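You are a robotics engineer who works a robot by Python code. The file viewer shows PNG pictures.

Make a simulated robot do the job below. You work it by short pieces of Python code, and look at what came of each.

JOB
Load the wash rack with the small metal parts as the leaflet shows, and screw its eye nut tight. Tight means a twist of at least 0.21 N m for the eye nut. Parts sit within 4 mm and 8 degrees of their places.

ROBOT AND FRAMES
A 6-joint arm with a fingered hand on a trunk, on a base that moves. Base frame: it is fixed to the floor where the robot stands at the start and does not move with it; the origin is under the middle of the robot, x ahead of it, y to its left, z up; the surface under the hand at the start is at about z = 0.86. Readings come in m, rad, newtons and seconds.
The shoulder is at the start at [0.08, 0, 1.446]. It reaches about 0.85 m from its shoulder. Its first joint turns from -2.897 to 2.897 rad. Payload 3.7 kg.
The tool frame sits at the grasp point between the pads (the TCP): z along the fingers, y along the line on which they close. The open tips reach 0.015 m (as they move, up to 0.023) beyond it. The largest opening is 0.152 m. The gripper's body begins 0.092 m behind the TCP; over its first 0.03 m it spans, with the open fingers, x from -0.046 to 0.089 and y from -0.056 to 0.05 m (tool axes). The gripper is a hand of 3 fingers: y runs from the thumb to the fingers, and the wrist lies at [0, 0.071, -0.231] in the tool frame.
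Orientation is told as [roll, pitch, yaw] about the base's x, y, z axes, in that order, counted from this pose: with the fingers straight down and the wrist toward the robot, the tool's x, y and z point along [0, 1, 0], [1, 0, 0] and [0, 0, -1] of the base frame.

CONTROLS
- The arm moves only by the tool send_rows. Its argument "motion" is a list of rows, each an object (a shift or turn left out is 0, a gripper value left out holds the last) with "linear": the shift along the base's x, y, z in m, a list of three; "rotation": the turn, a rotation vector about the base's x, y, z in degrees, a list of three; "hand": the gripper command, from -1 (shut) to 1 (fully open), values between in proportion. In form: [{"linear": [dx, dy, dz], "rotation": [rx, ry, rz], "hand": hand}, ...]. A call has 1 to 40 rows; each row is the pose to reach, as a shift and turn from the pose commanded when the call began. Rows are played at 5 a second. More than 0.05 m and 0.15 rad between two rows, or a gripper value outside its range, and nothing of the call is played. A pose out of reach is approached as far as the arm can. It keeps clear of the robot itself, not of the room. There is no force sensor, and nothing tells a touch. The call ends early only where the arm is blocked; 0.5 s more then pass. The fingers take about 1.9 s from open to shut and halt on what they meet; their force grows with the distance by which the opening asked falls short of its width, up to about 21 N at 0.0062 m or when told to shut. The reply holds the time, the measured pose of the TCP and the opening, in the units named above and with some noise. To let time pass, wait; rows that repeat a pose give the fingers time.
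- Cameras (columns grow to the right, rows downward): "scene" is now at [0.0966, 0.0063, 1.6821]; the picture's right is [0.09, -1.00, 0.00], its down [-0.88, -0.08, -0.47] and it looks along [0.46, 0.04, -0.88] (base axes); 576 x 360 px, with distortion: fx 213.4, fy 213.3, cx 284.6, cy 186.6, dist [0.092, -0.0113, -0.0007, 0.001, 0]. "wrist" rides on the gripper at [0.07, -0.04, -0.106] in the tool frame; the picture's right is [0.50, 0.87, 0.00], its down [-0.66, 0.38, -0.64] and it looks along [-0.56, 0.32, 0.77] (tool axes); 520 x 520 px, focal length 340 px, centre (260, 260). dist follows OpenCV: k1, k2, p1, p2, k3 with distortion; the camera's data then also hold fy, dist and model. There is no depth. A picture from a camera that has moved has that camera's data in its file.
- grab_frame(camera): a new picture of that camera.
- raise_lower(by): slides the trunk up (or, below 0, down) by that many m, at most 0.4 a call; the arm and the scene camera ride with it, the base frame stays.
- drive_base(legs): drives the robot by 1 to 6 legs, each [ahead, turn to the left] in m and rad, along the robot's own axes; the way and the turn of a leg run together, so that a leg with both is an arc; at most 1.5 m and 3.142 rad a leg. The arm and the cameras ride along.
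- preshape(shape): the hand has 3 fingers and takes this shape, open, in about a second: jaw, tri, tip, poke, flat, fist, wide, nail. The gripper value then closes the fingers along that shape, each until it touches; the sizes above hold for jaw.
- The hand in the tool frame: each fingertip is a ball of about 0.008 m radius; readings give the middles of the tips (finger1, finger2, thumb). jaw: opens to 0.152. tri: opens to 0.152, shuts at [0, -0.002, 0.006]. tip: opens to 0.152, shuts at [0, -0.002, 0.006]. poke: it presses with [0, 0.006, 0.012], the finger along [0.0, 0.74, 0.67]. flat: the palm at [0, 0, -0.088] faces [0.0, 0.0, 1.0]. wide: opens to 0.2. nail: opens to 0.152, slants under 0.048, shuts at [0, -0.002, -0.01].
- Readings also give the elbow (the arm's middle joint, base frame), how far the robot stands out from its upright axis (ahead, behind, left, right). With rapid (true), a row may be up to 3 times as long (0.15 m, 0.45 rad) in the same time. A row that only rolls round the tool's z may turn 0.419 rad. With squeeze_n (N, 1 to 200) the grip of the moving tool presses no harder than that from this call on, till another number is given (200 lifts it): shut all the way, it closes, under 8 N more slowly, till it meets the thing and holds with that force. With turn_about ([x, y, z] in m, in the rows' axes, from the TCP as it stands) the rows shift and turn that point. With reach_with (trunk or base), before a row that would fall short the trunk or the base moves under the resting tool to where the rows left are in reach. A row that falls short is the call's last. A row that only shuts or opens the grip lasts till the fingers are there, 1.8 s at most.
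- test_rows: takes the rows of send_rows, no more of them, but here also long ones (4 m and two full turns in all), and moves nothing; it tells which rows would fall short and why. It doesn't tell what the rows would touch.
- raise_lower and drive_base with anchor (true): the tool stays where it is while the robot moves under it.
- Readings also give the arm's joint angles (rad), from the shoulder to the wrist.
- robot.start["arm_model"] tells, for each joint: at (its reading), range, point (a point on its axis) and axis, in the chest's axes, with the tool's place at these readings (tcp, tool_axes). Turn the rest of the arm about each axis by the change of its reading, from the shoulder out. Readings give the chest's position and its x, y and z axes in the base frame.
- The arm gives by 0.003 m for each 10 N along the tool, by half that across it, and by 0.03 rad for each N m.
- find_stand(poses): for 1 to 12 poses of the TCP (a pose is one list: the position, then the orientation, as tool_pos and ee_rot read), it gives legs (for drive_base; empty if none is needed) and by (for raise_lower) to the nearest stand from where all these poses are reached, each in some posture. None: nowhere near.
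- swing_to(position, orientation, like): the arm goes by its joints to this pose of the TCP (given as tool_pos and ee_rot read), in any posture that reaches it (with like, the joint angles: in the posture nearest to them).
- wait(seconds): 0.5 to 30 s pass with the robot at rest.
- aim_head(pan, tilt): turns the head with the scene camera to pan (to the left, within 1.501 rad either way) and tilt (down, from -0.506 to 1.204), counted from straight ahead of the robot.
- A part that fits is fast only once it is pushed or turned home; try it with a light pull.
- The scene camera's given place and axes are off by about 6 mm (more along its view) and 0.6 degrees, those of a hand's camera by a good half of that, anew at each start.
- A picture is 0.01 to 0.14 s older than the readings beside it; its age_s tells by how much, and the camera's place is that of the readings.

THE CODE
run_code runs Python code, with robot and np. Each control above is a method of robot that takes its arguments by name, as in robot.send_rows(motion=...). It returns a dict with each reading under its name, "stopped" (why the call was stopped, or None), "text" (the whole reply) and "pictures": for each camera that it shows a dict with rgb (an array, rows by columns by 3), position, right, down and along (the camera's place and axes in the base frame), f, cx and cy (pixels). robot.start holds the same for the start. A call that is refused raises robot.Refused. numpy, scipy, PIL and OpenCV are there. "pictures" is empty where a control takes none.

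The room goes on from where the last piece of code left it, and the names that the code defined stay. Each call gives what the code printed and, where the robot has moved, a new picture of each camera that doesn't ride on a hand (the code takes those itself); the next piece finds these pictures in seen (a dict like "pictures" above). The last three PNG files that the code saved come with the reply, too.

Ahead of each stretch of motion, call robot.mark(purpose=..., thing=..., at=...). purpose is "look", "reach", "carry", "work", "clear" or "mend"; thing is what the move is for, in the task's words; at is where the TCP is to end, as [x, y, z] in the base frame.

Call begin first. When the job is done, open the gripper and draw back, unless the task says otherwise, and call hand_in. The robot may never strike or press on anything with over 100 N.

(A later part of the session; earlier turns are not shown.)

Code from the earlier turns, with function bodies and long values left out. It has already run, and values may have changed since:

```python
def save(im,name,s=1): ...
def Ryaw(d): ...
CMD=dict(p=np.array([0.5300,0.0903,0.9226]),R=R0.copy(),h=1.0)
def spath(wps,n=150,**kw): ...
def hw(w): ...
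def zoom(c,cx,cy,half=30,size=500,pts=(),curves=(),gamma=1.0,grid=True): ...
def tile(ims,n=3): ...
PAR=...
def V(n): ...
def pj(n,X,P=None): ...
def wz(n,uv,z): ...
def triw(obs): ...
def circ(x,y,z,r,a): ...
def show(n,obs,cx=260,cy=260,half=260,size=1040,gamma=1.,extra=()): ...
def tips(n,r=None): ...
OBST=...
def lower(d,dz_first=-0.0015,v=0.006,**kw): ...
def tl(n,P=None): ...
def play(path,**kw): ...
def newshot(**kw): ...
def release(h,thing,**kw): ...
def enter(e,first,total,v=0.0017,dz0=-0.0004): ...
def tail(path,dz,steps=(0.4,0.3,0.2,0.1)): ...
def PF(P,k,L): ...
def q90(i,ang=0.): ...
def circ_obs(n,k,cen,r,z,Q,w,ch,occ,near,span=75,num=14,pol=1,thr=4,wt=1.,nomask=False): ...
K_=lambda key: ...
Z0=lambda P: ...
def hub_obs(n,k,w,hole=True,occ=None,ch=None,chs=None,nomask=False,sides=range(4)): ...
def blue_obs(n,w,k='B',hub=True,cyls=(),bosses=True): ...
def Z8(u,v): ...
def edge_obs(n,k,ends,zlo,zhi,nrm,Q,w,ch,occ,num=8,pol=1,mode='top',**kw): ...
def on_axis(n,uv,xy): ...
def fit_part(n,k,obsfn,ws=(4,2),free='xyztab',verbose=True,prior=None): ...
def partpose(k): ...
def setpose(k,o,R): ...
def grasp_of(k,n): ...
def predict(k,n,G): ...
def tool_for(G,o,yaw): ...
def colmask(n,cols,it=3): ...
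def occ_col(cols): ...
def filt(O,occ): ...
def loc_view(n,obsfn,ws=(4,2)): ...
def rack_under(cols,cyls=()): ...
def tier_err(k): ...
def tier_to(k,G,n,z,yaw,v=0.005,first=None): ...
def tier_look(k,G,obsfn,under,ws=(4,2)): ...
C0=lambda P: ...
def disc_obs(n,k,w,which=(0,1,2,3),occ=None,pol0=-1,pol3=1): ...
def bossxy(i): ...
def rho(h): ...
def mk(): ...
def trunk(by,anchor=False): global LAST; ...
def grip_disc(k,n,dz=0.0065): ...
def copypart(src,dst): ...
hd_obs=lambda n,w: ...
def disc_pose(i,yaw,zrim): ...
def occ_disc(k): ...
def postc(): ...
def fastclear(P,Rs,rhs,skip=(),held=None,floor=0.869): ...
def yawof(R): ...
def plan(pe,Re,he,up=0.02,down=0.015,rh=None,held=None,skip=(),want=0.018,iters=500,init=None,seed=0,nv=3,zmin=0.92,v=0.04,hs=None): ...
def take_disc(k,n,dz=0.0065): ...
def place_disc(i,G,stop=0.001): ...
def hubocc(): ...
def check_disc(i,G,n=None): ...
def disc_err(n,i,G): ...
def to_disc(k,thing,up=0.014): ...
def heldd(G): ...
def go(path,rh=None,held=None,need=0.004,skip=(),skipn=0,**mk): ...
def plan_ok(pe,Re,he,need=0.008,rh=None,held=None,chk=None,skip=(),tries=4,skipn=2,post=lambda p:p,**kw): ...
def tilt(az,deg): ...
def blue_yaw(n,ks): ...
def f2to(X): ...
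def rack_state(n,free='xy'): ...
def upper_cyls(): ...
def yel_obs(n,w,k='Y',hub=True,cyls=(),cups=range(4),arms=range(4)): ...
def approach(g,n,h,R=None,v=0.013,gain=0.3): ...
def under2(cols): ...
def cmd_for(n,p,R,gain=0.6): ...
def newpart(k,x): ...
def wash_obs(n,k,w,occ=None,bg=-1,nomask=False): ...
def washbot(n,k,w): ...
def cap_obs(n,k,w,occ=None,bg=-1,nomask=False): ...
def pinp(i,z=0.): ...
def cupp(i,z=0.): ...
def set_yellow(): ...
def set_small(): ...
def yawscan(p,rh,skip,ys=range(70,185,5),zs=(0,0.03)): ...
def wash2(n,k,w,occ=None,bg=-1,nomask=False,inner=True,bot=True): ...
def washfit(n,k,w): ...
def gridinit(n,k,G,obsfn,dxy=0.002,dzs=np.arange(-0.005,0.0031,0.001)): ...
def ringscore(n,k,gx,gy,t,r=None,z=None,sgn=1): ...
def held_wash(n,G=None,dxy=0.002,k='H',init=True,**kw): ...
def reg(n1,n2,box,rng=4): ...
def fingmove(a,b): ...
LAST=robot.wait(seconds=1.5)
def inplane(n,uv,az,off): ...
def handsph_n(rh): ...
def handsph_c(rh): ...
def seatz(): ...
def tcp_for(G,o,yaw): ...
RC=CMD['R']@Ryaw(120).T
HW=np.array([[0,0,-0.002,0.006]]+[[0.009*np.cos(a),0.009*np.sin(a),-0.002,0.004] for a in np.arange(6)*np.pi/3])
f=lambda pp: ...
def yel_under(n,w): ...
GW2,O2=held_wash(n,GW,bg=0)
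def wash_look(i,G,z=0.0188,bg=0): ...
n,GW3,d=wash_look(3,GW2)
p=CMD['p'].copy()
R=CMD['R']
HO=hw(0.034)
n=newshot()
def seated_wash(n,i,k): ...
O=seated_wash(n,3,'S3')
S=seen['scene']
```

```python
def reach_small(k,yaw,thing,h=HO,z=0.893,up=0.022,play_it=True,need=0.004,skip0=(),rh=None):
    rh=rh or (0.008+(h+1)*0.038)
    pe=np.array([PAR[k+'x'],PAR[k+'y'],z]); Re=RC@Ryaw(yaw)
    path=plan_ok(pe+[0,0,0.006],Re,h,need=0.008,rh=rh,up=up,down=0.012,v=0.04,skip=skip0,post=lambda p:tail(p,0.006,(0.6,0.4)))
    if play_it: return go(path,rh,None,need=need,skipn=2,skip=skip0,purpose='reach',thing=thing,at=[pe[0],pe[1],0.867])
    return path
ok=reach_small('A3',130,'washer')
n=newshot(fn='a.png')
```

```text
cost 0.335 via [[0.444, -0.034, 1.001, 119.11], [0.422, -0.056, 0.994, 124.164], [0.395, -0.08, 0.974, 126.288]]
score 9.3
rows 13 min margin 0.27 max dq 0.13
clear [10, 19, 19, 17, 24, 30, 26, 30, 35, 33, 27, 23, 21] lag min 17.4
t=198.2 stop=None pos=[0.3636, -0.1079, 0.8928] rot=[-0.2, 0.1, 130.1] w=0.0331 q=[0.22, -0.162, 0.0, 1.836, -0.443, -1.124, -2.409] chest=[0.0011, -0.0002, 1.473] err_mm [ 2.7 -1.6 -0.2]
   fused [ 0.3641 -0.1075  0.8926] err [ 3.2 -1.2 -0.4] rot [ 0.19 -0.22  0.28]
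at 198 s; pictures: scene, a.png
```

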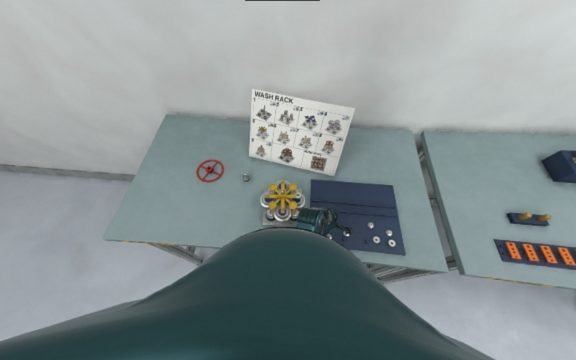

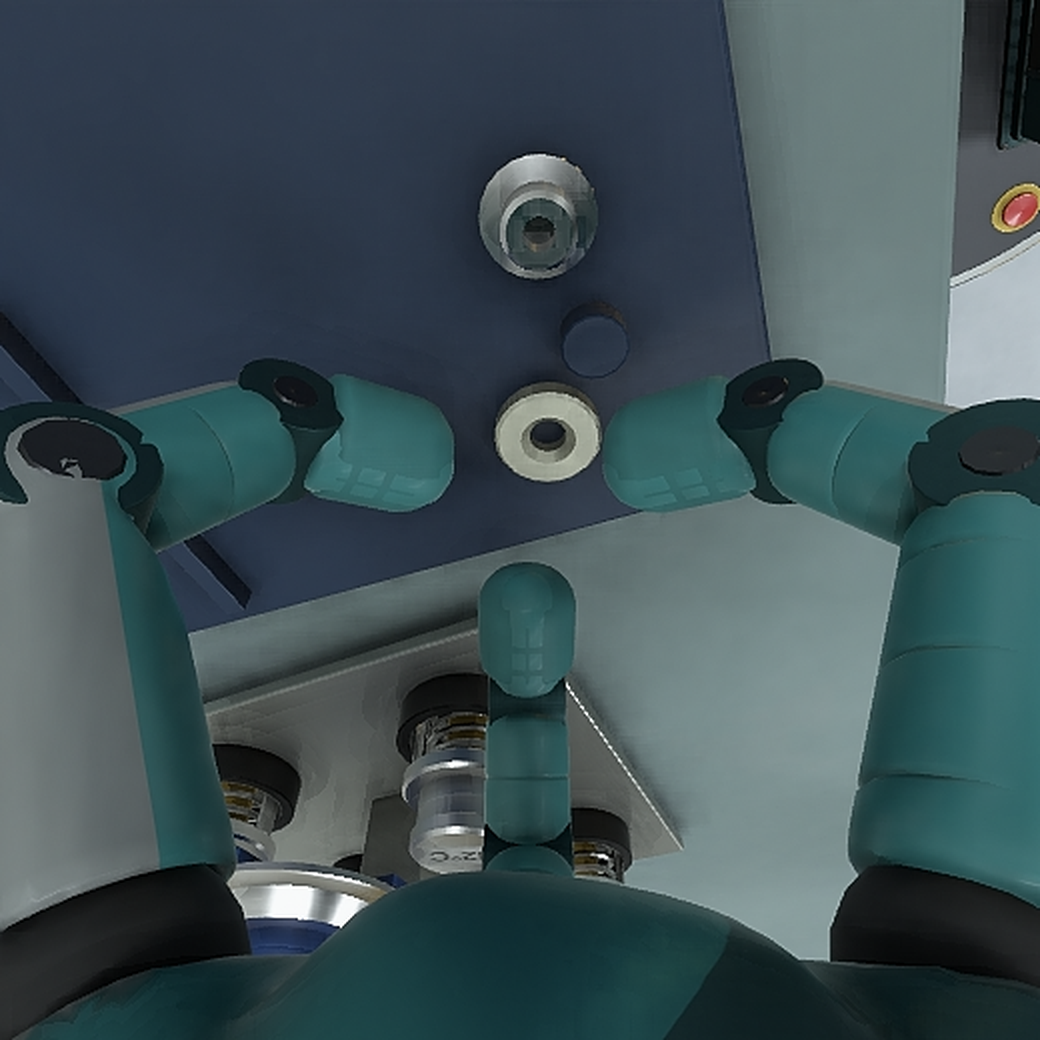

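```python
def seed_xy(n,k,uv,ztop): 
    q=wz(n,uv,ztop); PAR[k+'x'],PAR[k+'y']=float(q[0]),float(q[1])
PAR['A3z']=0.8693; seed_xy(n,'A3',(274,218),0.875)
O=fit_part(n,'A3',lambda n,w:wash2(n,'A3',w,nomask=True),ws=(4,2),free='xyz')
O=fit_part(n,'A3',lambda n,w:wash2(n,'A3',w,nomask=True),ws=(2,),free='xyz',prior={'A3z':(0.8693,0.0005)})
seed_xy(n,'C3',(269.5,116),0.8787)
O2=fit_part(n,'C3',lambda n,w:cap_obs(n,'C3',w),ws=(4,2),free='xyz')
q=wz(n,(297.5,172.5),0.8733); print('stand',q,np.linalg.norm(wz(n,(281,172.5),0.8733)-wz(n,(313.5,172.5),0.8733))/2,OBST['peg'])
OBST['peg']=OBST['peg']+[(q[0],q[1],0.0075,0.86,0.8735)]; set_small(); OBST.pop('A0')
print(yawscan(np.array([PAR['A3x'],PAR['A3y'],0.8665]),0.0255,('A3',),ys=range(95,150,5),zs=(0,0.04)))
save(show(n,O+O2,275,170,90,900,gamma=0.7),'b.png')
```

```text
n 75 med|r| 0.09 out 0.04 A3x=0.3597(0.1) A3y=-0.1049(0.4) A3z=0.8692(0.6)
n 75 med|r| 0.09 out 0.04 A3x=0.3597(0.1) A3y=-0.1050(0.2) A3z=0.8693(0.4)
n 59 med|r| 0.15 out 0.07 C3x=0.3468(0.1) C3y=-0.1491(0.2) C3z=0.8698(0.6)
stand [ 0.3435 -0.1225  0.8733] 0.006662366301716895 [(0.3438, -0.2085, 0.007, 0.868, 0.873), (0.3464, -0.2932, 0.007, 0.868, 0.873)]
95:-1/0.45 100:3/0.51 105:5/0.56 110:7/0.62 115:5/0.67 120:3/0.69 125:1/0.67 130:-0/0.57 135:-2/0.47 140:-4/0.35 145:-5/0.23
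at 198 s; pictures: b.png
```

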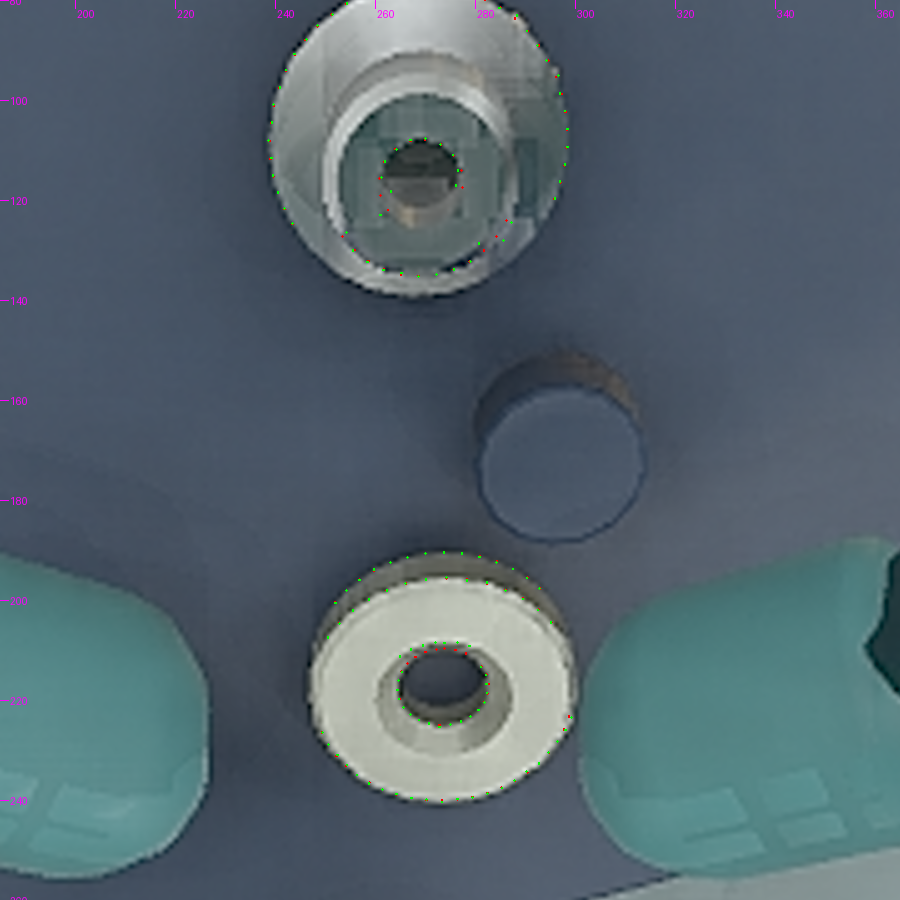

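```python
print([wz(n,uv,0.8683).round(4) for uv in [(95,316),(250,273),(312,258),(385,180),(362,5)]])
c=np.array([PAR['A3x'],PAR['A3y']]); print([(c+0.0254*np.array([np.cos(np.radians(112+a)),np.sin(np.radians(112+a))])).round(4) for a in(60,-60,180)])
```

```text
[array([ 0.4841, -0.0719,  0.8683]), array([ 0.3837, -0.0726,  0.8683]), array([ 0.3498, -0.0714,  0.8683]), array([ 0.3092, -0.1036,  0.8683]), array([ 0.3089, -0.1682,  0.8683])]
[array([ 0.3345, -0.1015]), array([ 0.3753, -0.085 ]), array([ 0.3692, -0.1285])]
at 198 s; pictures: none, as the robot has not moved
```

```python
def down_small(k,n,yaw,zc=0.8648,gain=0.35,zmid=0.8735):
    g=np.array([PAR[k+'x'],PAR[k+'y'],zmid]); e=tl(n)[0]-V(n)['cmd']['p']; e[2]=0; c=g-gain*e-np.array([0.0006,0,0])
    path=tail(spath([(c,RC@Ryaw(yaw),CMD['h'])],v=0.012,w=0.1),zmid-zc,(0.4,0.3,0.2,0.1))
    return path
path=down_small('A3',n,112)
print(np.array([np.r_[p,yawof(R)] for p,R,h in path]).round(4))
ok=go(path,0.0255,None,need=0.002,skip=('A3',),purpose='reach',thing='washer',at=[PAR['A3x'],PAR['A3y'],0.8665])
n=newshot(); copypart('A3','H'); O=fit_part(n,'H',lambda n,w:wash2(n,'H',w),ws=(4,2),free='xy'); print(LAST['fingertips'],'centre off',((tips(n).mean(0)-partpose('H')[0])*1e3).round(1))
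save(show(n,O,262,240,110,800,gamma=0.7),'b.png')
```

```text
[[  0.3603  -0.106    0.8892 126.2944]
 [  0.3594  -0.1054   0.8832 120.8   ]
 [  0.3585  -0.1049   0.8773 115.3056]
 [  0.358   -0.1046   0.8735 111.8   ]
 [  0.358   -0.1046   0.87   111.8   ]
 [  0.358   -0.1046   0.8674 111.8   ]
 [  0.358   -0.1046   0.8657 111.8   ]
 [  0.358   -0.1046   0.8648 111.8   ]]
rows 8 min margin 0.68 max dq 0.12
clear [18, 14, 11, 10, 8, 8, 7, 7] lag min 7.1
t=200.3 stop=None pos=[0.3595, -0.1057, 0.8664] rot=[-0.2, -0.1, 112.1] w=0.0346 q=[0.159, -0.122, 0.0, 1.696, -0.62, -1.232, -2.005] chest=[0.0006, -0.0001, 1.4731] err_mm [ 1.5 -1.1  1.6]
   fused [ 0.3592 -0.1053  0.8661] err [ 1.2 -0.7  1.3] rot [ 0.14 -0.22  0.28]
n 73 med|r| 0.07 out 0.0 Hx=0.3593(0.1) Hy=-0.1041(0.1)
[[0.0222, 0.0111, -0.0095], [-0.0216, 0.0134, -0.01], [0.0005, -0.0246, -0.01]] centre off [-0.5 -1.3  6.7]
at 200 s; pictures: scene, b.png
```

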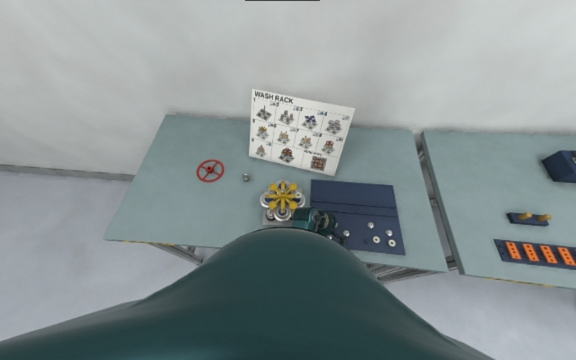

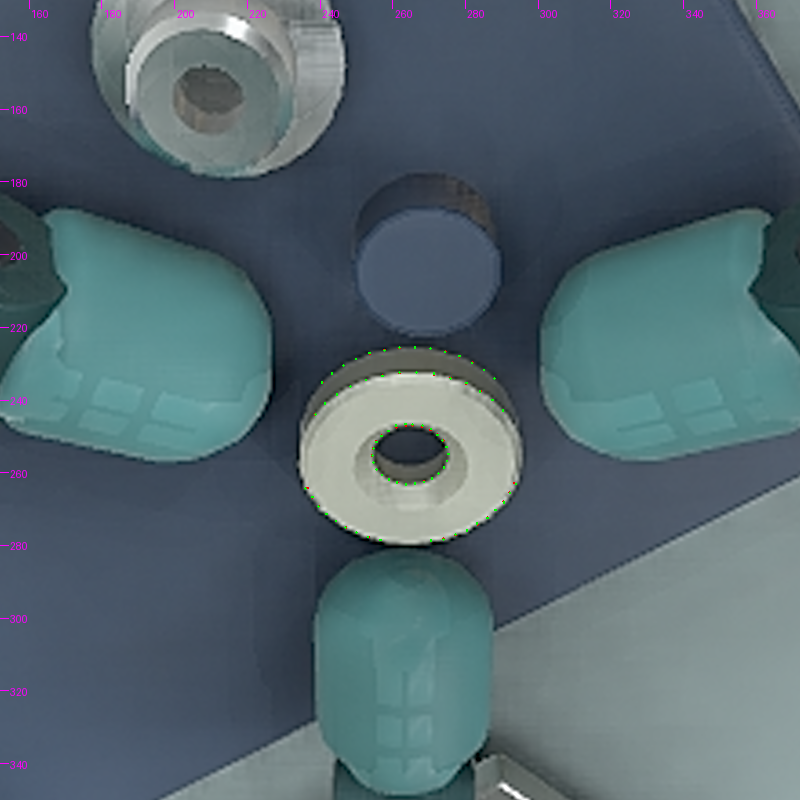

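```python
def pinch_lift(thing,hold=1,zs=(0.003,0.008,0.016,0.024,0.030)):
    p=CMD['p'].copy(); R=CMD['R']
    play([(p,R,-1.0)]*(1+hold),squeeze_n=5); n0=newshot(); print(LAST['fingertips'])
    robot.mark(purpose='carry',thing=thing,at=(p+[0,0,zs[-1]]).tolist())
    play([(p+[0,0,z],R,-1.0) for z in zs]); n=newshot(); print(LAST['fingertips']); return n0,n
n0,n=pinch_lift('washer')
G0,O0=held_wash(n0); a=show(n0,O0,262,250,50,600,gamma=0.7)
GW,O=held_wash(n,(np.array([0,0,0.]),G0[1])); b=show(n,O,262,250,50,600,gamma=0.7)
save(tile([a,b],2),'b.png')
```

```text
t=201.2 stop=None pos=[0.3598, -0.1045, 0.8663] rot=[-0.2, -0.1, 112.1] w=0.0204 q=[0.159, -0.12, 0.0, 1.698, -0.62, -1.232, -2.007] chest=[-0.0007, 0.0006, 1.474] err_mm [1.8 0.1 1.5]
   fused [ 0.3596 -0.105   0.8667] err [ 1.6 -0.5  1.9] rot [ 0.13 -0.31  0.3 ]
[[0.0158, 0.009, -0.0103], [-0.0161, 0.0084, -0.0094], [0.0001, -0.018, -0.01]]
t=202.7 stop=None pos=[0.3571, -0.105, 0.8962] rot=[-0.1, -0.1, 112.1] w=0.0205 q=[0.161, -0.131, 0.0, 1.82, -0.599, -1.326, -2.075] chest=[0.0001, -0.0003, 1.4739] err_mm [-0.9 -0.4  1.4]
   fused [ 0.3582 -0.1051  0.8962] err [ 0.2 -0.6  1.4] rot [ 0.19 -0.19  0.26]
[[0.0156, 0.0083, -0.0103], [-0.0145, 0.0089, -0.0112], [0.0004, -0.0194, -0.0106]]
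init [31.8613 -0.0005 -0.0005  0.001 ]
n 54 med|r| 0.14 out 0.0 Hx=0.3594(0.3) Hy=-0.1053(0.4) Hz=0.8691(0.6) Ha=0.0013(16.7) Hb=-0.0040(18.8)
in hand mm [ 0.3 -0.2 -2.4] tilt [ 0.1 -0.2] tips above bottom [7.8 7.1 7.6]
init [23.7621  0.0005 -0.001  -0.001 ]
n 51 med|r| 0.09 out 0.0 Hx=0.3585(0.4) Hy=-0.1065(0.5) Hz=0.8960(0.7) Ha=0.0141(18.3) Hb=-0.0018(18.6)
in hand mm [ 0.2 -1.4  0.2] tilt [ 0.8 -0.1] tips above bottom [10.4 11.5 10.7]
at 203 s; pictures: scene, b.png
```

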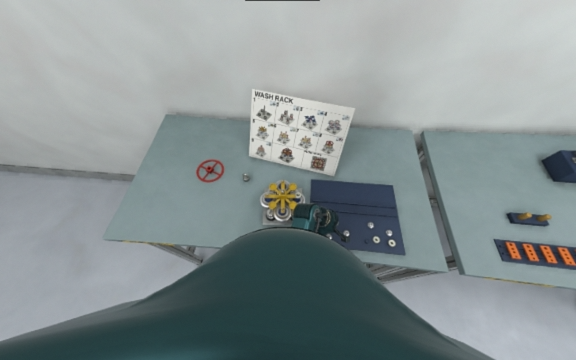

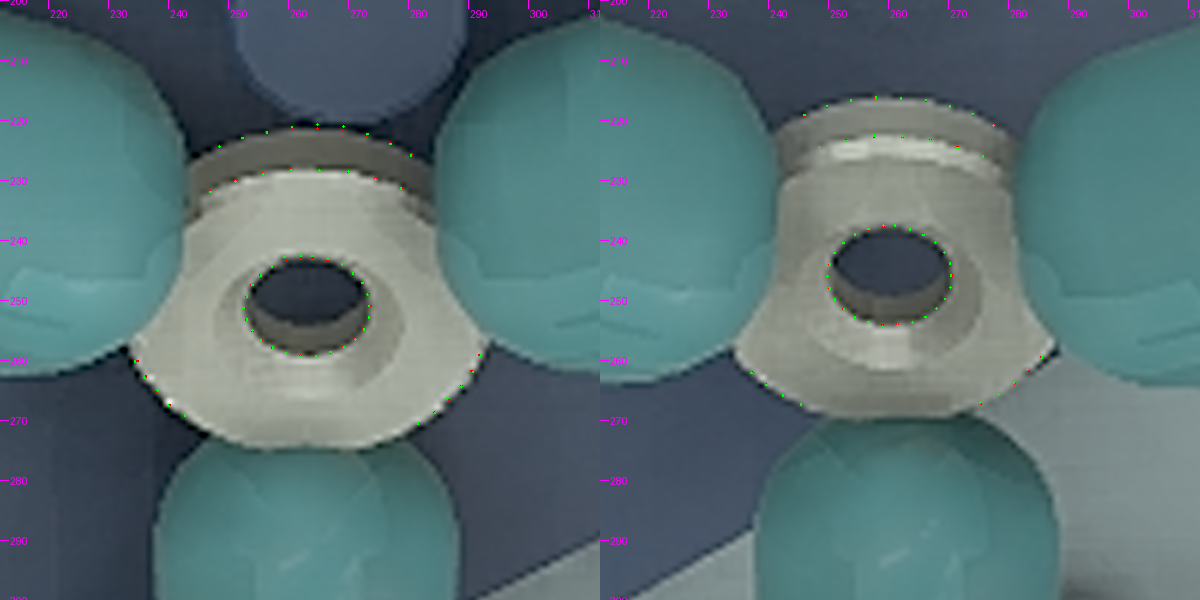

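```python
def carry_wash(i,yaw,G,hover=0.007,comp=(-0.001,0,0)):
    Gp=(np.array([G[0][0],G[0][1],0.0015]),G[1]); pe,Re=tcp_for(Gp,pinp(i,0.0188+hover),yaw); Re=RC@Re; pe=pe+comp
    path=plan_ok(pe+[0,0,0.005],Re,-1.0,need=0.008,rh=0.019,held=HW,chk=HW,up=0.02,down=0.012,v=0.032,post=lambda p:tail(p,0.005,(0.5,0.3,0.2)))
    return go(path,0.019,HW,need=0.003,purpose='carry',thing='washer',at=pinp(i,0.010).tolist())
OBST.pop('A3',None)
ok=carry_wash(1,150,GW)
if ok:
    n,GW2,d=wash_look(1,(GW[0]+[0,0,0.001],GW[1])); save(V(n)['rgb'],'a.png',2)
```

```text
cost 0.472 via [[0.377, -0.063, 0.971, 123.092], [0.396, -0.015, 1.006, 132.408], [0.431, 0.06, 1.04, 139.808]]
score 1.0
rows 17 min margin 0.23 max dq 0.08
clear [28, 38, 32, 28, 26, 35, 37, 35, 28, 23, 21, 30, 17, 9, 7, 5, 4] lag min 4.5
t=206.6 stop=None pos=[0.4587, 0.1075, 0.985] rot=[0.1, -0.2, 149.8] w=0.0197 q=[-0.424, 0.178, 0.0, 1.801, -0.55, -1.536, -2.299] chest=[0.0002, -0.0003, 1.4739] err_mm [ 1.7  0.8 -0.5]
   fused [0.4583 0.1071 0.9852] err [ 1.3  0.4 -0.3] rot [-0.    0.24  0.05]
W90 n 108 med 0.24 corr [ 0.2  1.5 -0.2  0.4 -0.1  0. ] true-cmd [ 1.5  1.9 -0.5]
n 44 med|r| 0.19 out 0.07 Hx=0.4597(0.1) Hy=0.1083(0.6) Hz=0.9836(0.7) Ha=-0.0052(15.6) Hb=0.0096(24.5)
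in hand mm [-0.3 -1.2  1.3] tilt [-0.3  0.5] tips above bottom [11.7 11.6 11.4]
washer - pin mm [0.5 2.5 6.6] w 0.0197
at 207 s; pictures: scene, b.png, a.png
```

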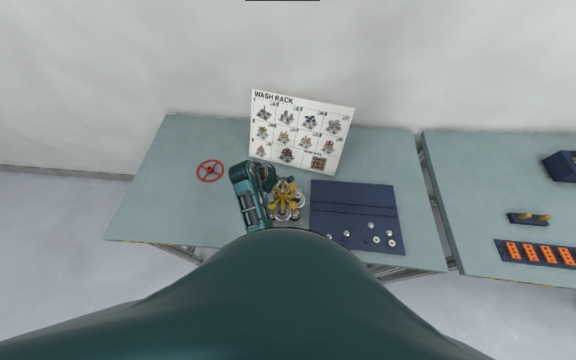

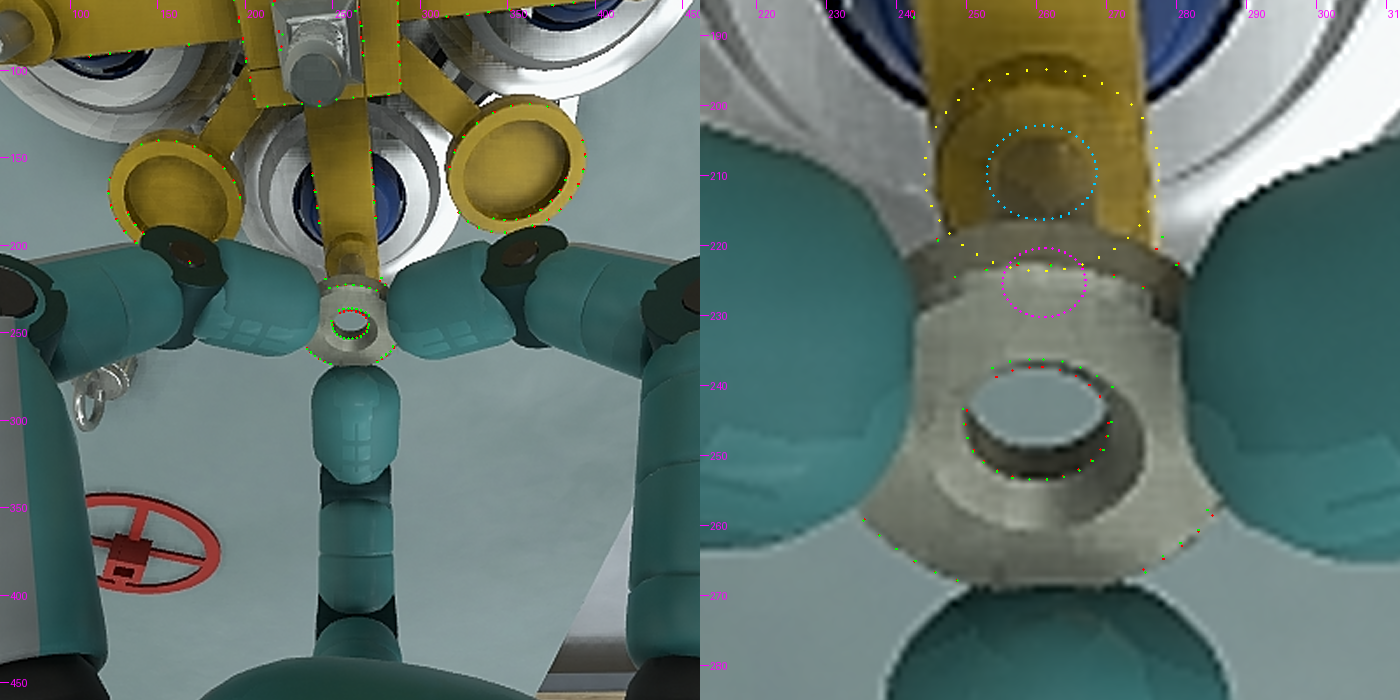

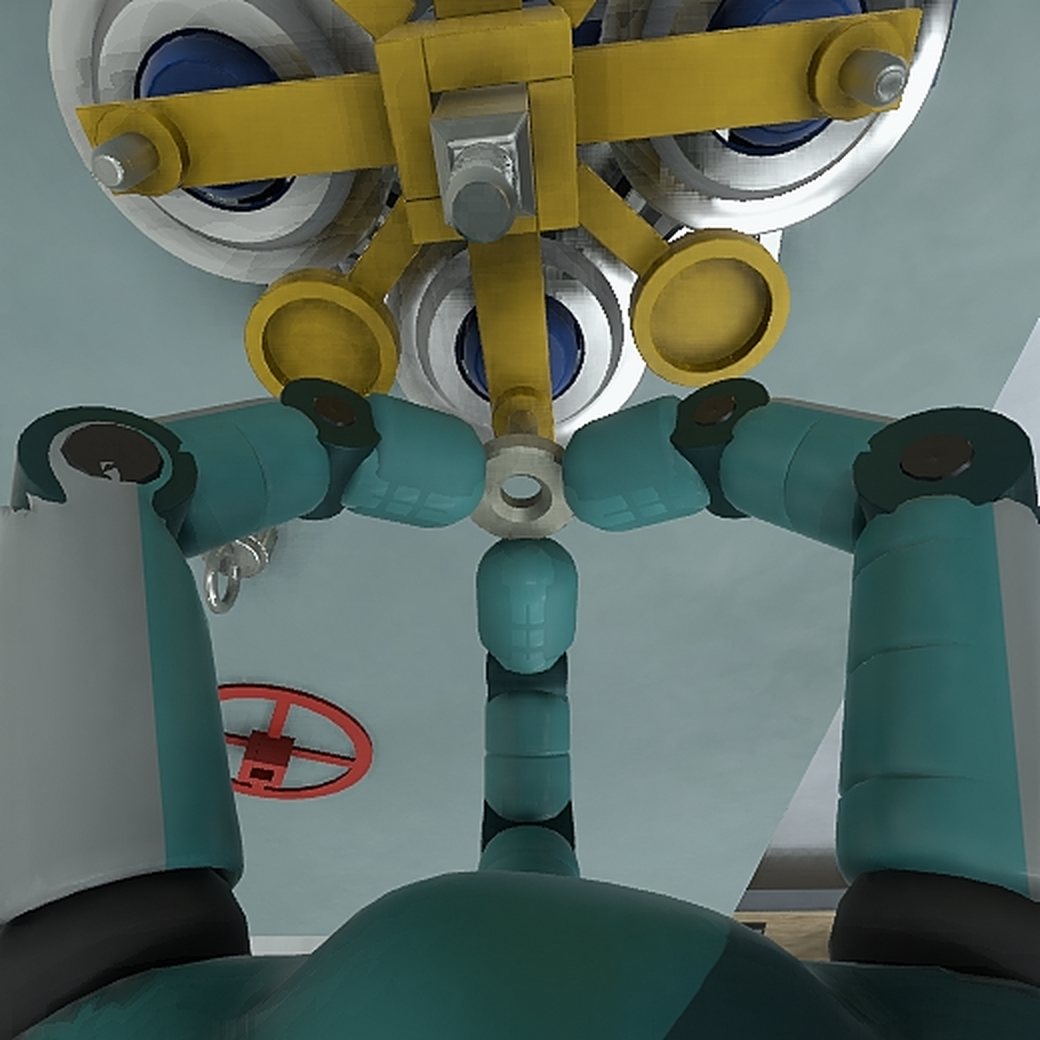

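```python
def put_wash(i,G,d,gain=0.65):
    lower([-gain*d[0],-gain*d[1],-(d[2]-0.0028)],dz_first=-0.0012,v=0.0014)
    n,G,d=wash_look(i,G)
    if np.hypot(*d[:2])>0.0012: print('still off'); return n,G,d,False
    p=CMD['p'].copy(); R=CMD['R']; tot=d[2]+0.0123-0.0035
    play([(p+[-0.4*d[0],-0.4*d[1],-z],R,-1.0) for z in np.linspace(0,tot,7)[1:]])
    n,G,d=wash_look(i,G,z=0.0065); return n,G,d,d[2]<0.0055
n,GW3,d,ok=put_wash(1,GW2,d)
```

```text
t=207.7 stop=None pos=[0.4593, 0.1051, 0.9805] rot=[0.1, -0.2, 149.8] w=0.0197 q=[-0.415, 0.175, 0.0, 1.794, -0.546, -1.522, -2.3] chest=[0.0002, -0.0003, 1.4739] err_mm [ 2.6  0.  -1.2]
   fused [0.459  0.1049 0.9814] err [ 2.3 -0.2 -0.3] rot [0.04 0.2  0.02]
W91 n 114 med 0.23 corr [ 0.1  0.6 -0.1 -0.  -0.   0.3] true-cmd [ 2.4  0.4 -0.3]
n 44 med|r| 0.21 out 0.07 Hx=0.4602(0.1) Hy=0.1052(0.6) Hz=0.9800(0.7) Ha=-0.0045(15.7) Hb=0.0133(24.2)
in hand mm [-0.3 -1.2  1.3] tilt [-0.3  0.8] tips above bottom [11.7 11.5 11.4]
washer - pin mm [ 1.1 -0.6  3. ] w 0.0197
still off
at 208 s; pictures: scene, b.png
```

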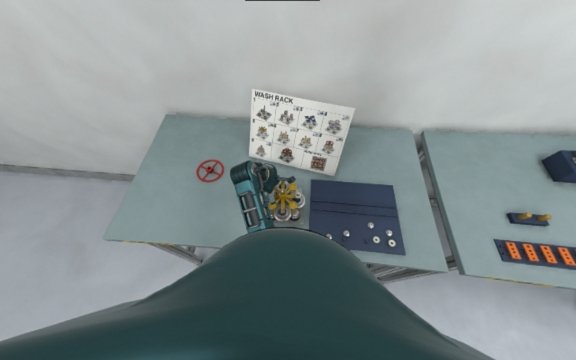

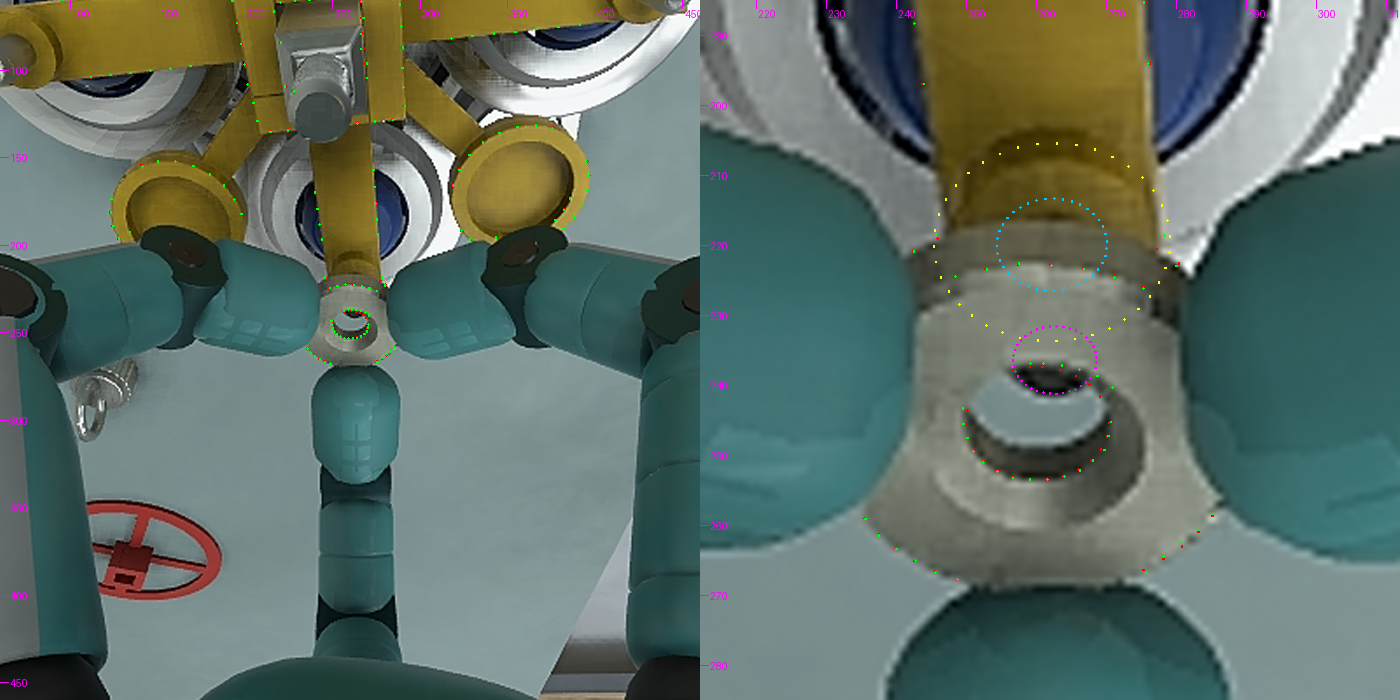

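```python
def slide_wash(i,G,d,gain=0.7):
    p=CMD['p'].copy(); R=CMD['R']; tot=d[2]+0.0123-0.0035
    play([(p+[-gain*d[0],-gain*d[1],-z],R,-1.0) for z in tot*np.array([0.1,0.22,0.38,0.58,0.8,1.0])])
    n,G,d=wash_look(i,G,z=0.0065); return n,G,d,d[2]<0.0055
n,GW3,d,ok=slide_wash(1,GW3,d)
```

```text
t=209.4 stop=None pos=[0.4576, 0.1057, 0.9702] rot=[0.2, -0.2, 149.8] w=0.0193 q=[-0.421, 0.162, 0.0, 1.763, -0.55, -1.487, -2.274] chest=[0.0003, -0.0002, 1.4739] err_mm [1.7 0.2 0.3]
   fused [0.4574 0.1057 0.9699] err [1.5 0.1 0. ] rot [-0.02  0.23  0.05]
W92 n 105 med 0.33 corr [ 0.2  1.1 -0.4  0.2  0.1  0. ] true-cmd [ 1.7  1.2 -0.4]
n 40 med|r| 0.29 out 0.12 Hx=0.4590(0.1) Hy=0.1066(0.6) Hz=0.9678(0.7) Ha=0.0100(16.9) Hb=-0.0065(24.3)
in hand mm [-0.6 -1.2  1.7] tilt [ 0.6 -0.4] tips above bottom [11.8 11.9 11.7]
washer - pin mm [-0.2  0.8  3.1] w 0.0193
at 209 s; pictures: scene, b.png
```

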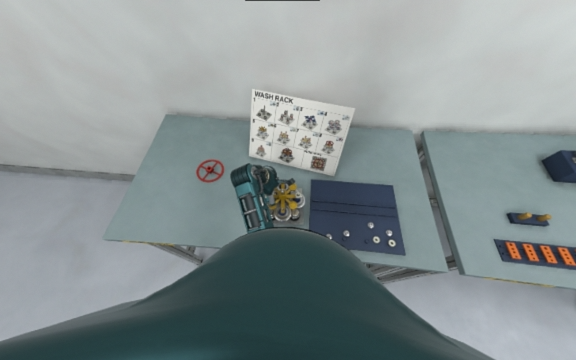

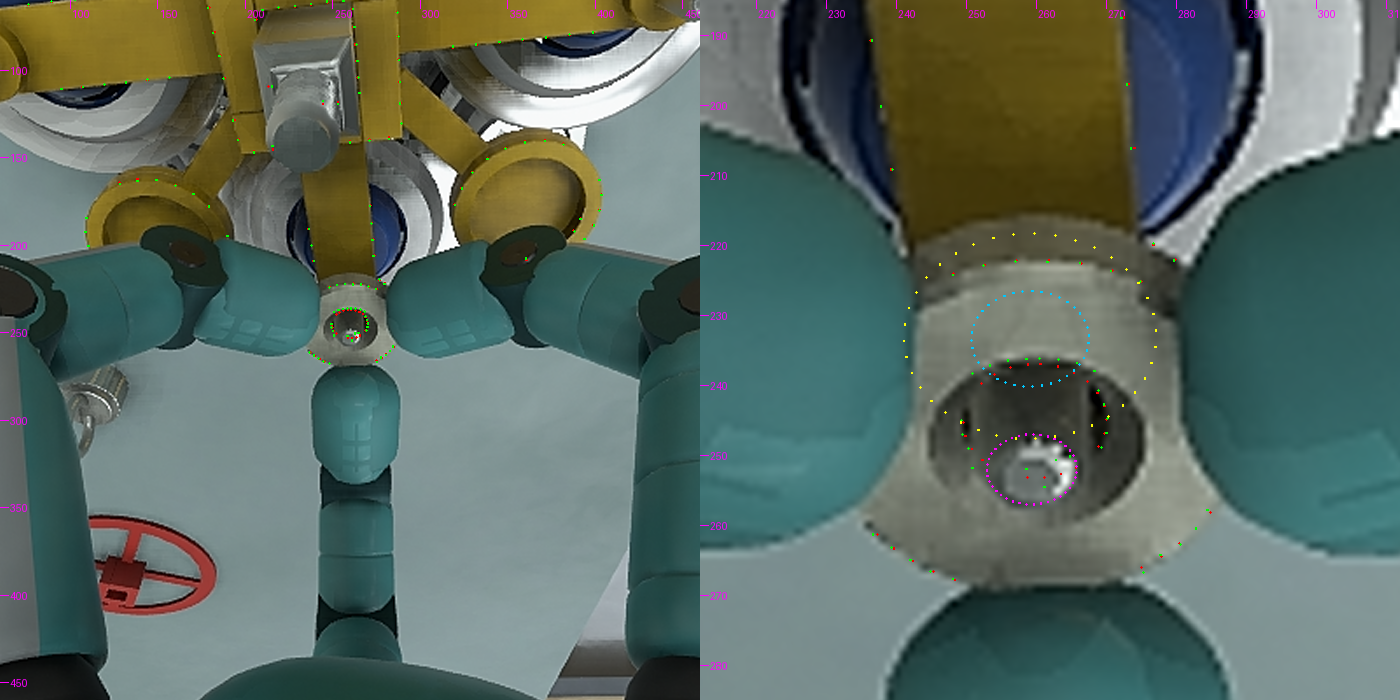

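```python
release(HO,'washer')
n=newshot(); O=seated_wash(n,1,'S1'); save(tile([show(n,O,260,260,200,700),show(n,O,262,235,50,700)],2),'b.png')
OBST['peg']=OBST['peg']+[(0.349,-0.378,0.0075,0.86,0.8735)]
OBST['A2']=[(PAR['A2x'],PAR['A2y'],0.013,0.868,0.881)]
if abs(PAR['S1z']-seatz())<0.003:
    ok=reach_small('A1',105,'washer',z=0.895)
    n=newshot(fn='a.png')
```

```text
t=210.6 stop=None pos=[0.4576, 0.1057, 0.9704] rot=[0.1, -0.2, 149.8] w=0.0323 q=[-0.419, 0.162, 0.0, 1.763, -0.55, -1.487, -2.274] chest=[0.0002, -0.0002, 1.4739] err_mm [1.7 0.2 0.5]
   fused [0.4574 0.1055 0.97  ] err [ 1.5 -0.   0.2] rot [0.02 0.2  0.02]
W93 n 98 med 0.34 corr [ 0.2  1.2 -0.2  0.2  0.1  0.1] true-cmd [ 1.7  1.2 -0.1]
n 36 med|r| 0.15 out 0.0 S1x=0.4595(0.1) S1y=0.1060(0.5) S1z=0.9653(0.6) S1a=-0.0002(13.7) S1b=0.0142(19.8)
seat err mm [0.4 0.2 0.6]
cost 0.767 via [[0.448, 0.019, 1.061, 132.285], [0.431, -0.05, 1.046, 121.755], [0.4, -0.168, 1.006, 118.022]]
score 7.5
rows 20 min margin 0.17 max dq 0.12
clear [11, 26, 23, 23, 40, 43, 44, 62, 75, 89, 119, 233, 234, 238, 68, 50, 33, 26, 22, 20] lag min 15.5
t=214.8 stop=None pos=[0.3558, -0.3291, 0.8945] rot=[0.1, -0.2, 104.9] w=0.0323 q=[0.792, 0.209, 0.0, 1.414, -0.38, -1.031, -2.525] chest=[0.0003, -0.0007, 1.4739] err_mm [ 0.9  0.2 -0.5]
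   fused [ 0.356  -0.3298  0.895 ] err [ 1.1 -0.4 -0. ] rot [0.21 0.11 0.07]
at 215 s; pictures: scene, b.png, a.png
```

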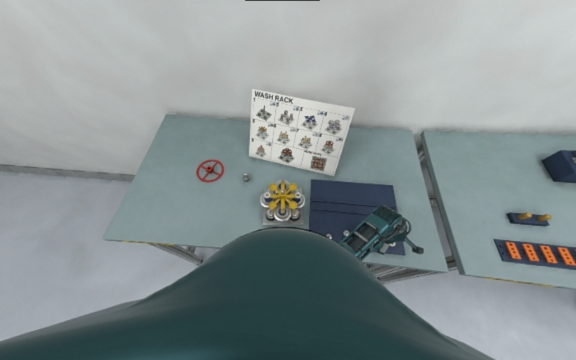

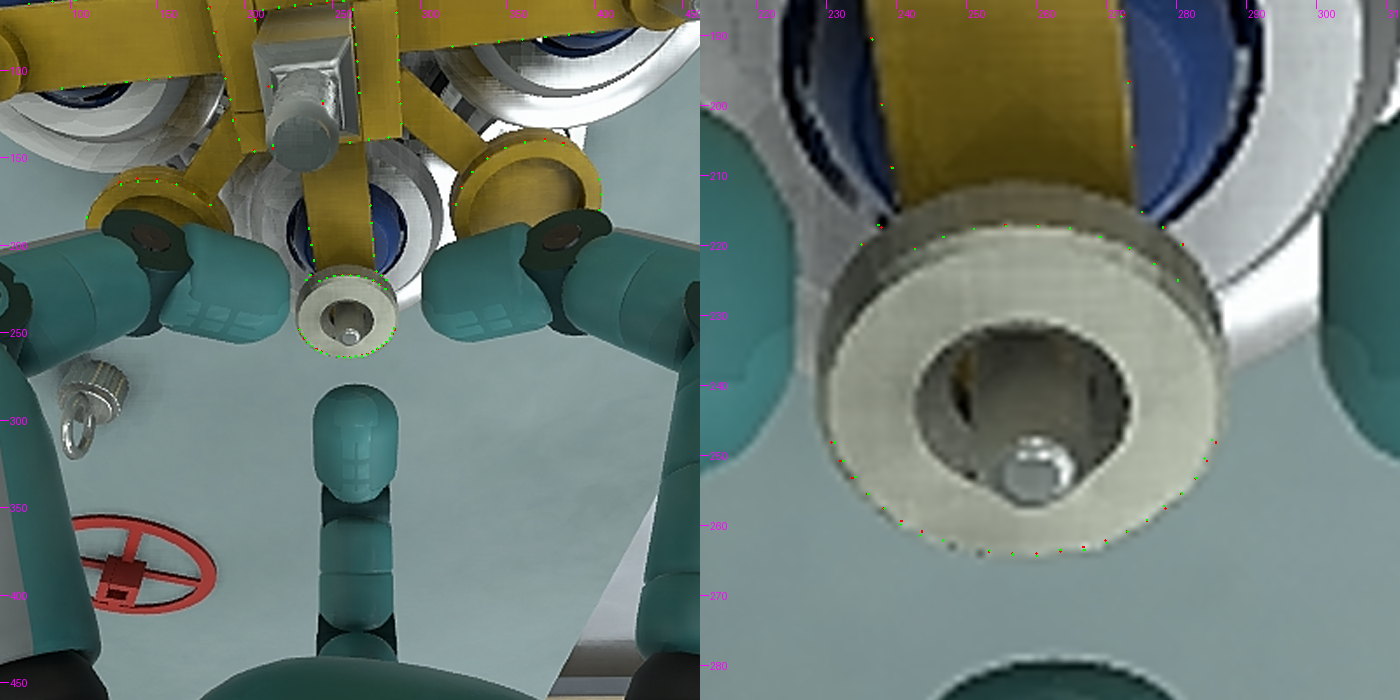

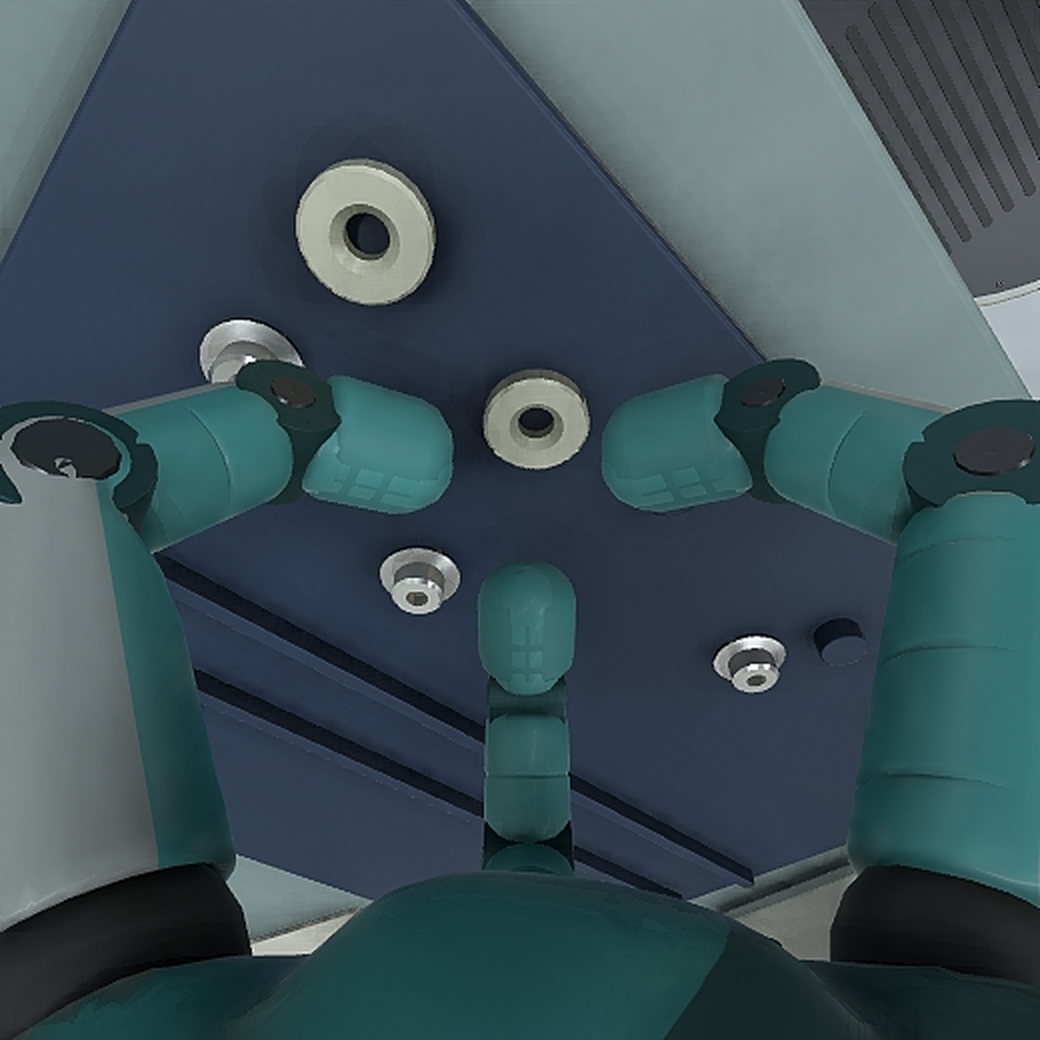

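```python
nA1=n
PAR['A1z']=0.8693; seed_xy(n,'A1',(268,211.5),0.875)
O=fit_part(n,'A1',lambda n,w:wash2(n,'A1',w,nomask=True),ws=(4,2),free='xyz')
O=fit_part(n,'A1',lambda n,w:wash2(n,'A1',w,nomask=True),ws=(2,),free='xyz',prior={'A1z':(0.8693,0.0005)})
PAR['A2z']=0.874; seed_xy(n,'A2',(183,118),0.8797)
O+=fit_part(n,'A2',lambda n,w:wash2(n,'A2',w,nomask=True),ws=(5,3,2),free='xyzab')
seed_xy(n,'C0',(208.5,299),0.8787); O+=fit_part(n,'C0',lambda n,w:cap_obs(n,'C0',w),ws=(3,2),free='xy')
seed_xy(n,'C2',(378,340),0.8787); O+=fit_part(n,'C2',lambda n,w:cap_obs(n,'C2',w),ws=(3,2),free='xy')
print('C1',wz(n,(125.5,180),0.871))
print({k:round(v,4) for k,v in PAR.items() if k[0]=='c'})
save(tile([show(n,O,183,116,45,600),show(n,O,268,210,40,600),zoom(V(n),210,290,25,600),zoom(V(n),375,332,25,600)],2),'b.png')
```

```text
n 76 med|r| 0.08 out 0.0 A1x=0.3534(0.3) A1y=-0.3289(0.3) A1z=0.8695(0.6)
n 76 med|r| 0.07 out 0.0 A1x=0.3535(0.2) A1y=-0.3289(0.2) A1z=0.8694(0.4)
n 75 med|r| 0.13 out 0.0 A2x=0.3443(0.3) A2y=-0.3814(0.1) A2z=0.8773(0.7) A2a=-0.0129(26.8) A2b=0.0119(22.7)
n 64 med|r| 0.11 out 0.0 C0x=0.4123(0.1) C0y=-0.3148(0.1)
n 64 med|r| 0.09 out 0.0 C2x=0.3684(0.1) C2y=-0.2173(0.1)
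C1 [ 0.3863 -0.3826  0.871 ]
{'cx': 0.0019, 'cy': -0.0036, 'cz': -0.0043, 'crx': -0.0058, 'cry': -0.0009, 'crz': 0.002, 'cf': 340.3, 'cR': 0.011, 'cz0': 0.001, 'cn': 0.0068, 'cH': 0.009, 'co': 0.0029}
at 215 s; pictures: b.png
```

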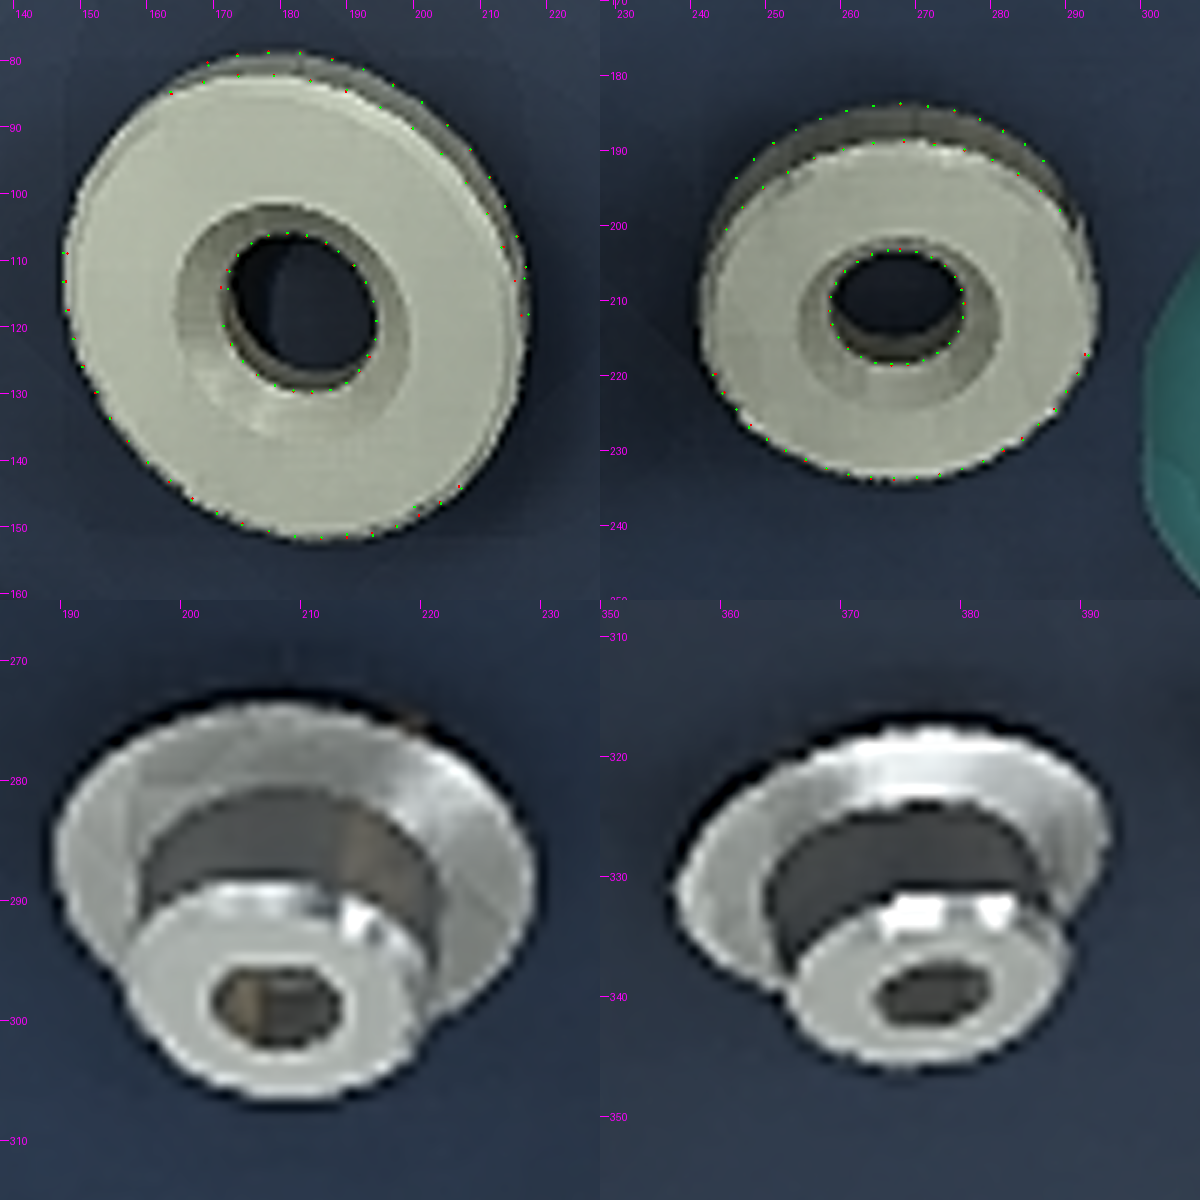

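```python
print([ (k,tl(k)[0].round(4)) for k in ('W86','W87','W88')])
q1=wz('W86',(297.5,172.5),0.8775); q3=wz('W73',(380,13),0.8775); q2=wz(n,(422,326),0.8775); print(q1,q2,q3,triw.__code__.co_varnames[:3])
PAR['C1x'],PAR['C1y']=0.3863,-0.3826
OBST['peg']=[(q[0],q[1],0.007,0.86,0.8778) for q in (q1,q2,q3,(0.349,-0.378))]
set_small(); [OBST.pop(k,None) for k in('A0','A3')]
for k in('A1','A2'):
    for rh in (0.0245,0.0235):
        print(k,rh,yawscan(np.array([PAR[k+'x'],PAR[k+'y'],0.8665 if k=='A1' else 0.8715]),rh,(k,),ys=range(90,125,2),zs=(0,0.04)))
```

```text
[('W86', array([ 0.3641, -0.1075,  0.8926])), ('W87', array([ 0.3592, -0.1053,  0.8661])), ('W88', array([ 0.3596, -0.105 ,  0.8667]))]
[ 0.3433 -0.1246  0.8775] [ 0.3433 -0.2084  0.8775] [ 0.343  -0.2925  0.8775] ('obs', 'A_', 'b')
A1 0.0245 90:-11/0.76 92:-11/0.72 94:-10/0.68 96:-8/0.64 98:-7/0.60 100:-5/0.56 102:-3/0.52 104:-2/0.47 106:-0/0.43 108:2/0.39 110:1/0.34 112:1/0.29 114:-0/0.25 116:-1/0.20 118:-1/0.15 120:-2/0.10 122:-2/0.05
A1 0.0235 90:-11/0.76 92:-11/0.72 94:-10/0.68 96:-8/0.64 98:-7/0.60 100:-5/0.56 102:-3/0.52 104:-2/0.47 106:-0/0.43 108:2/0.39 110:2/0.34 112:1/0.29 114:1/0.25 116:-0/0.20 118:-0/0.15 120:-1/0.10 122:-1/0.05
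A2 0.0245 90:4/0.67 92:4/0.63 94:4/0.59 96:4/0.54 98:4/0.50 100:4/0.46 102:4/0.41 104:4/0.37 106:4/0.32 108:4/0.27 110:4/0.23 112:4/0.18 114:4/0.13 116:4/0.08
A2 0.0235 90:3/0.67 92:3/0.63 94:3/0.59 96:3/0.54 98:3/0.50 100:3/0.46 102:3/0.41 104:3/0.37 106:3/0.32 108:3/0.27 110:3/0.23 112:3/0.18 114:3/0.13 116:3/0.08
at 215 s; pictures: none, as the robot has not moved
```

```python
CMDh=CMD['h']
path=down_small('A1',n,109.2)
ok=go(path,0.0242,None,need=0.0005,skip=('A1',),purpose='reach',thing='washer',at=[PAR['A1x'],PAR['A1y'],0.8665])
n=newshot(fn='a.png'); copypart('A1','H'); O=fit_part(n,'H',lambda n,w:wash2(n,'H',w),ws=(4,2),free='xy'); print(LAST['fingertips'],'centre off',((tips(n).mean(0)-partpose('H')[0])*1e3).round(1))
```

```text
rows 7 min margin 0.41 max dq 0.05
clear [14, 7, 4, 2, 2, 1, 1] lag min 1.4
t=216.7 stop=None pos=[0.3542, -0.3298, 0.8644] rot=[0.2, -0.1, 109.0] w=0.0345 q=[0.806, 0.211, 0.0, 1.3, -0.351, -0.895, -2.578] chest=[-0.0002, 0.0001, 1.474] err_mm [ 1.7 -1.1 -0.4]
   fused [ 0.3547 -0.3297  0.8656] err [ 2.2 -1.   0.8] rot [0.15 0.12 0.09]
n 76 med|r| 0.11 out 0.0 Hx=0.3534(0.1) Hy=-0.3303(0.1)
[[0.0212, 0.0118, -0.009], [-0.0226, 0.0122, -0.0095], [0.0002, -0.0252, -0.0111]] centre off [1.8 0.3 6.1]
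at 217 s; pictures: scene, a.png
```

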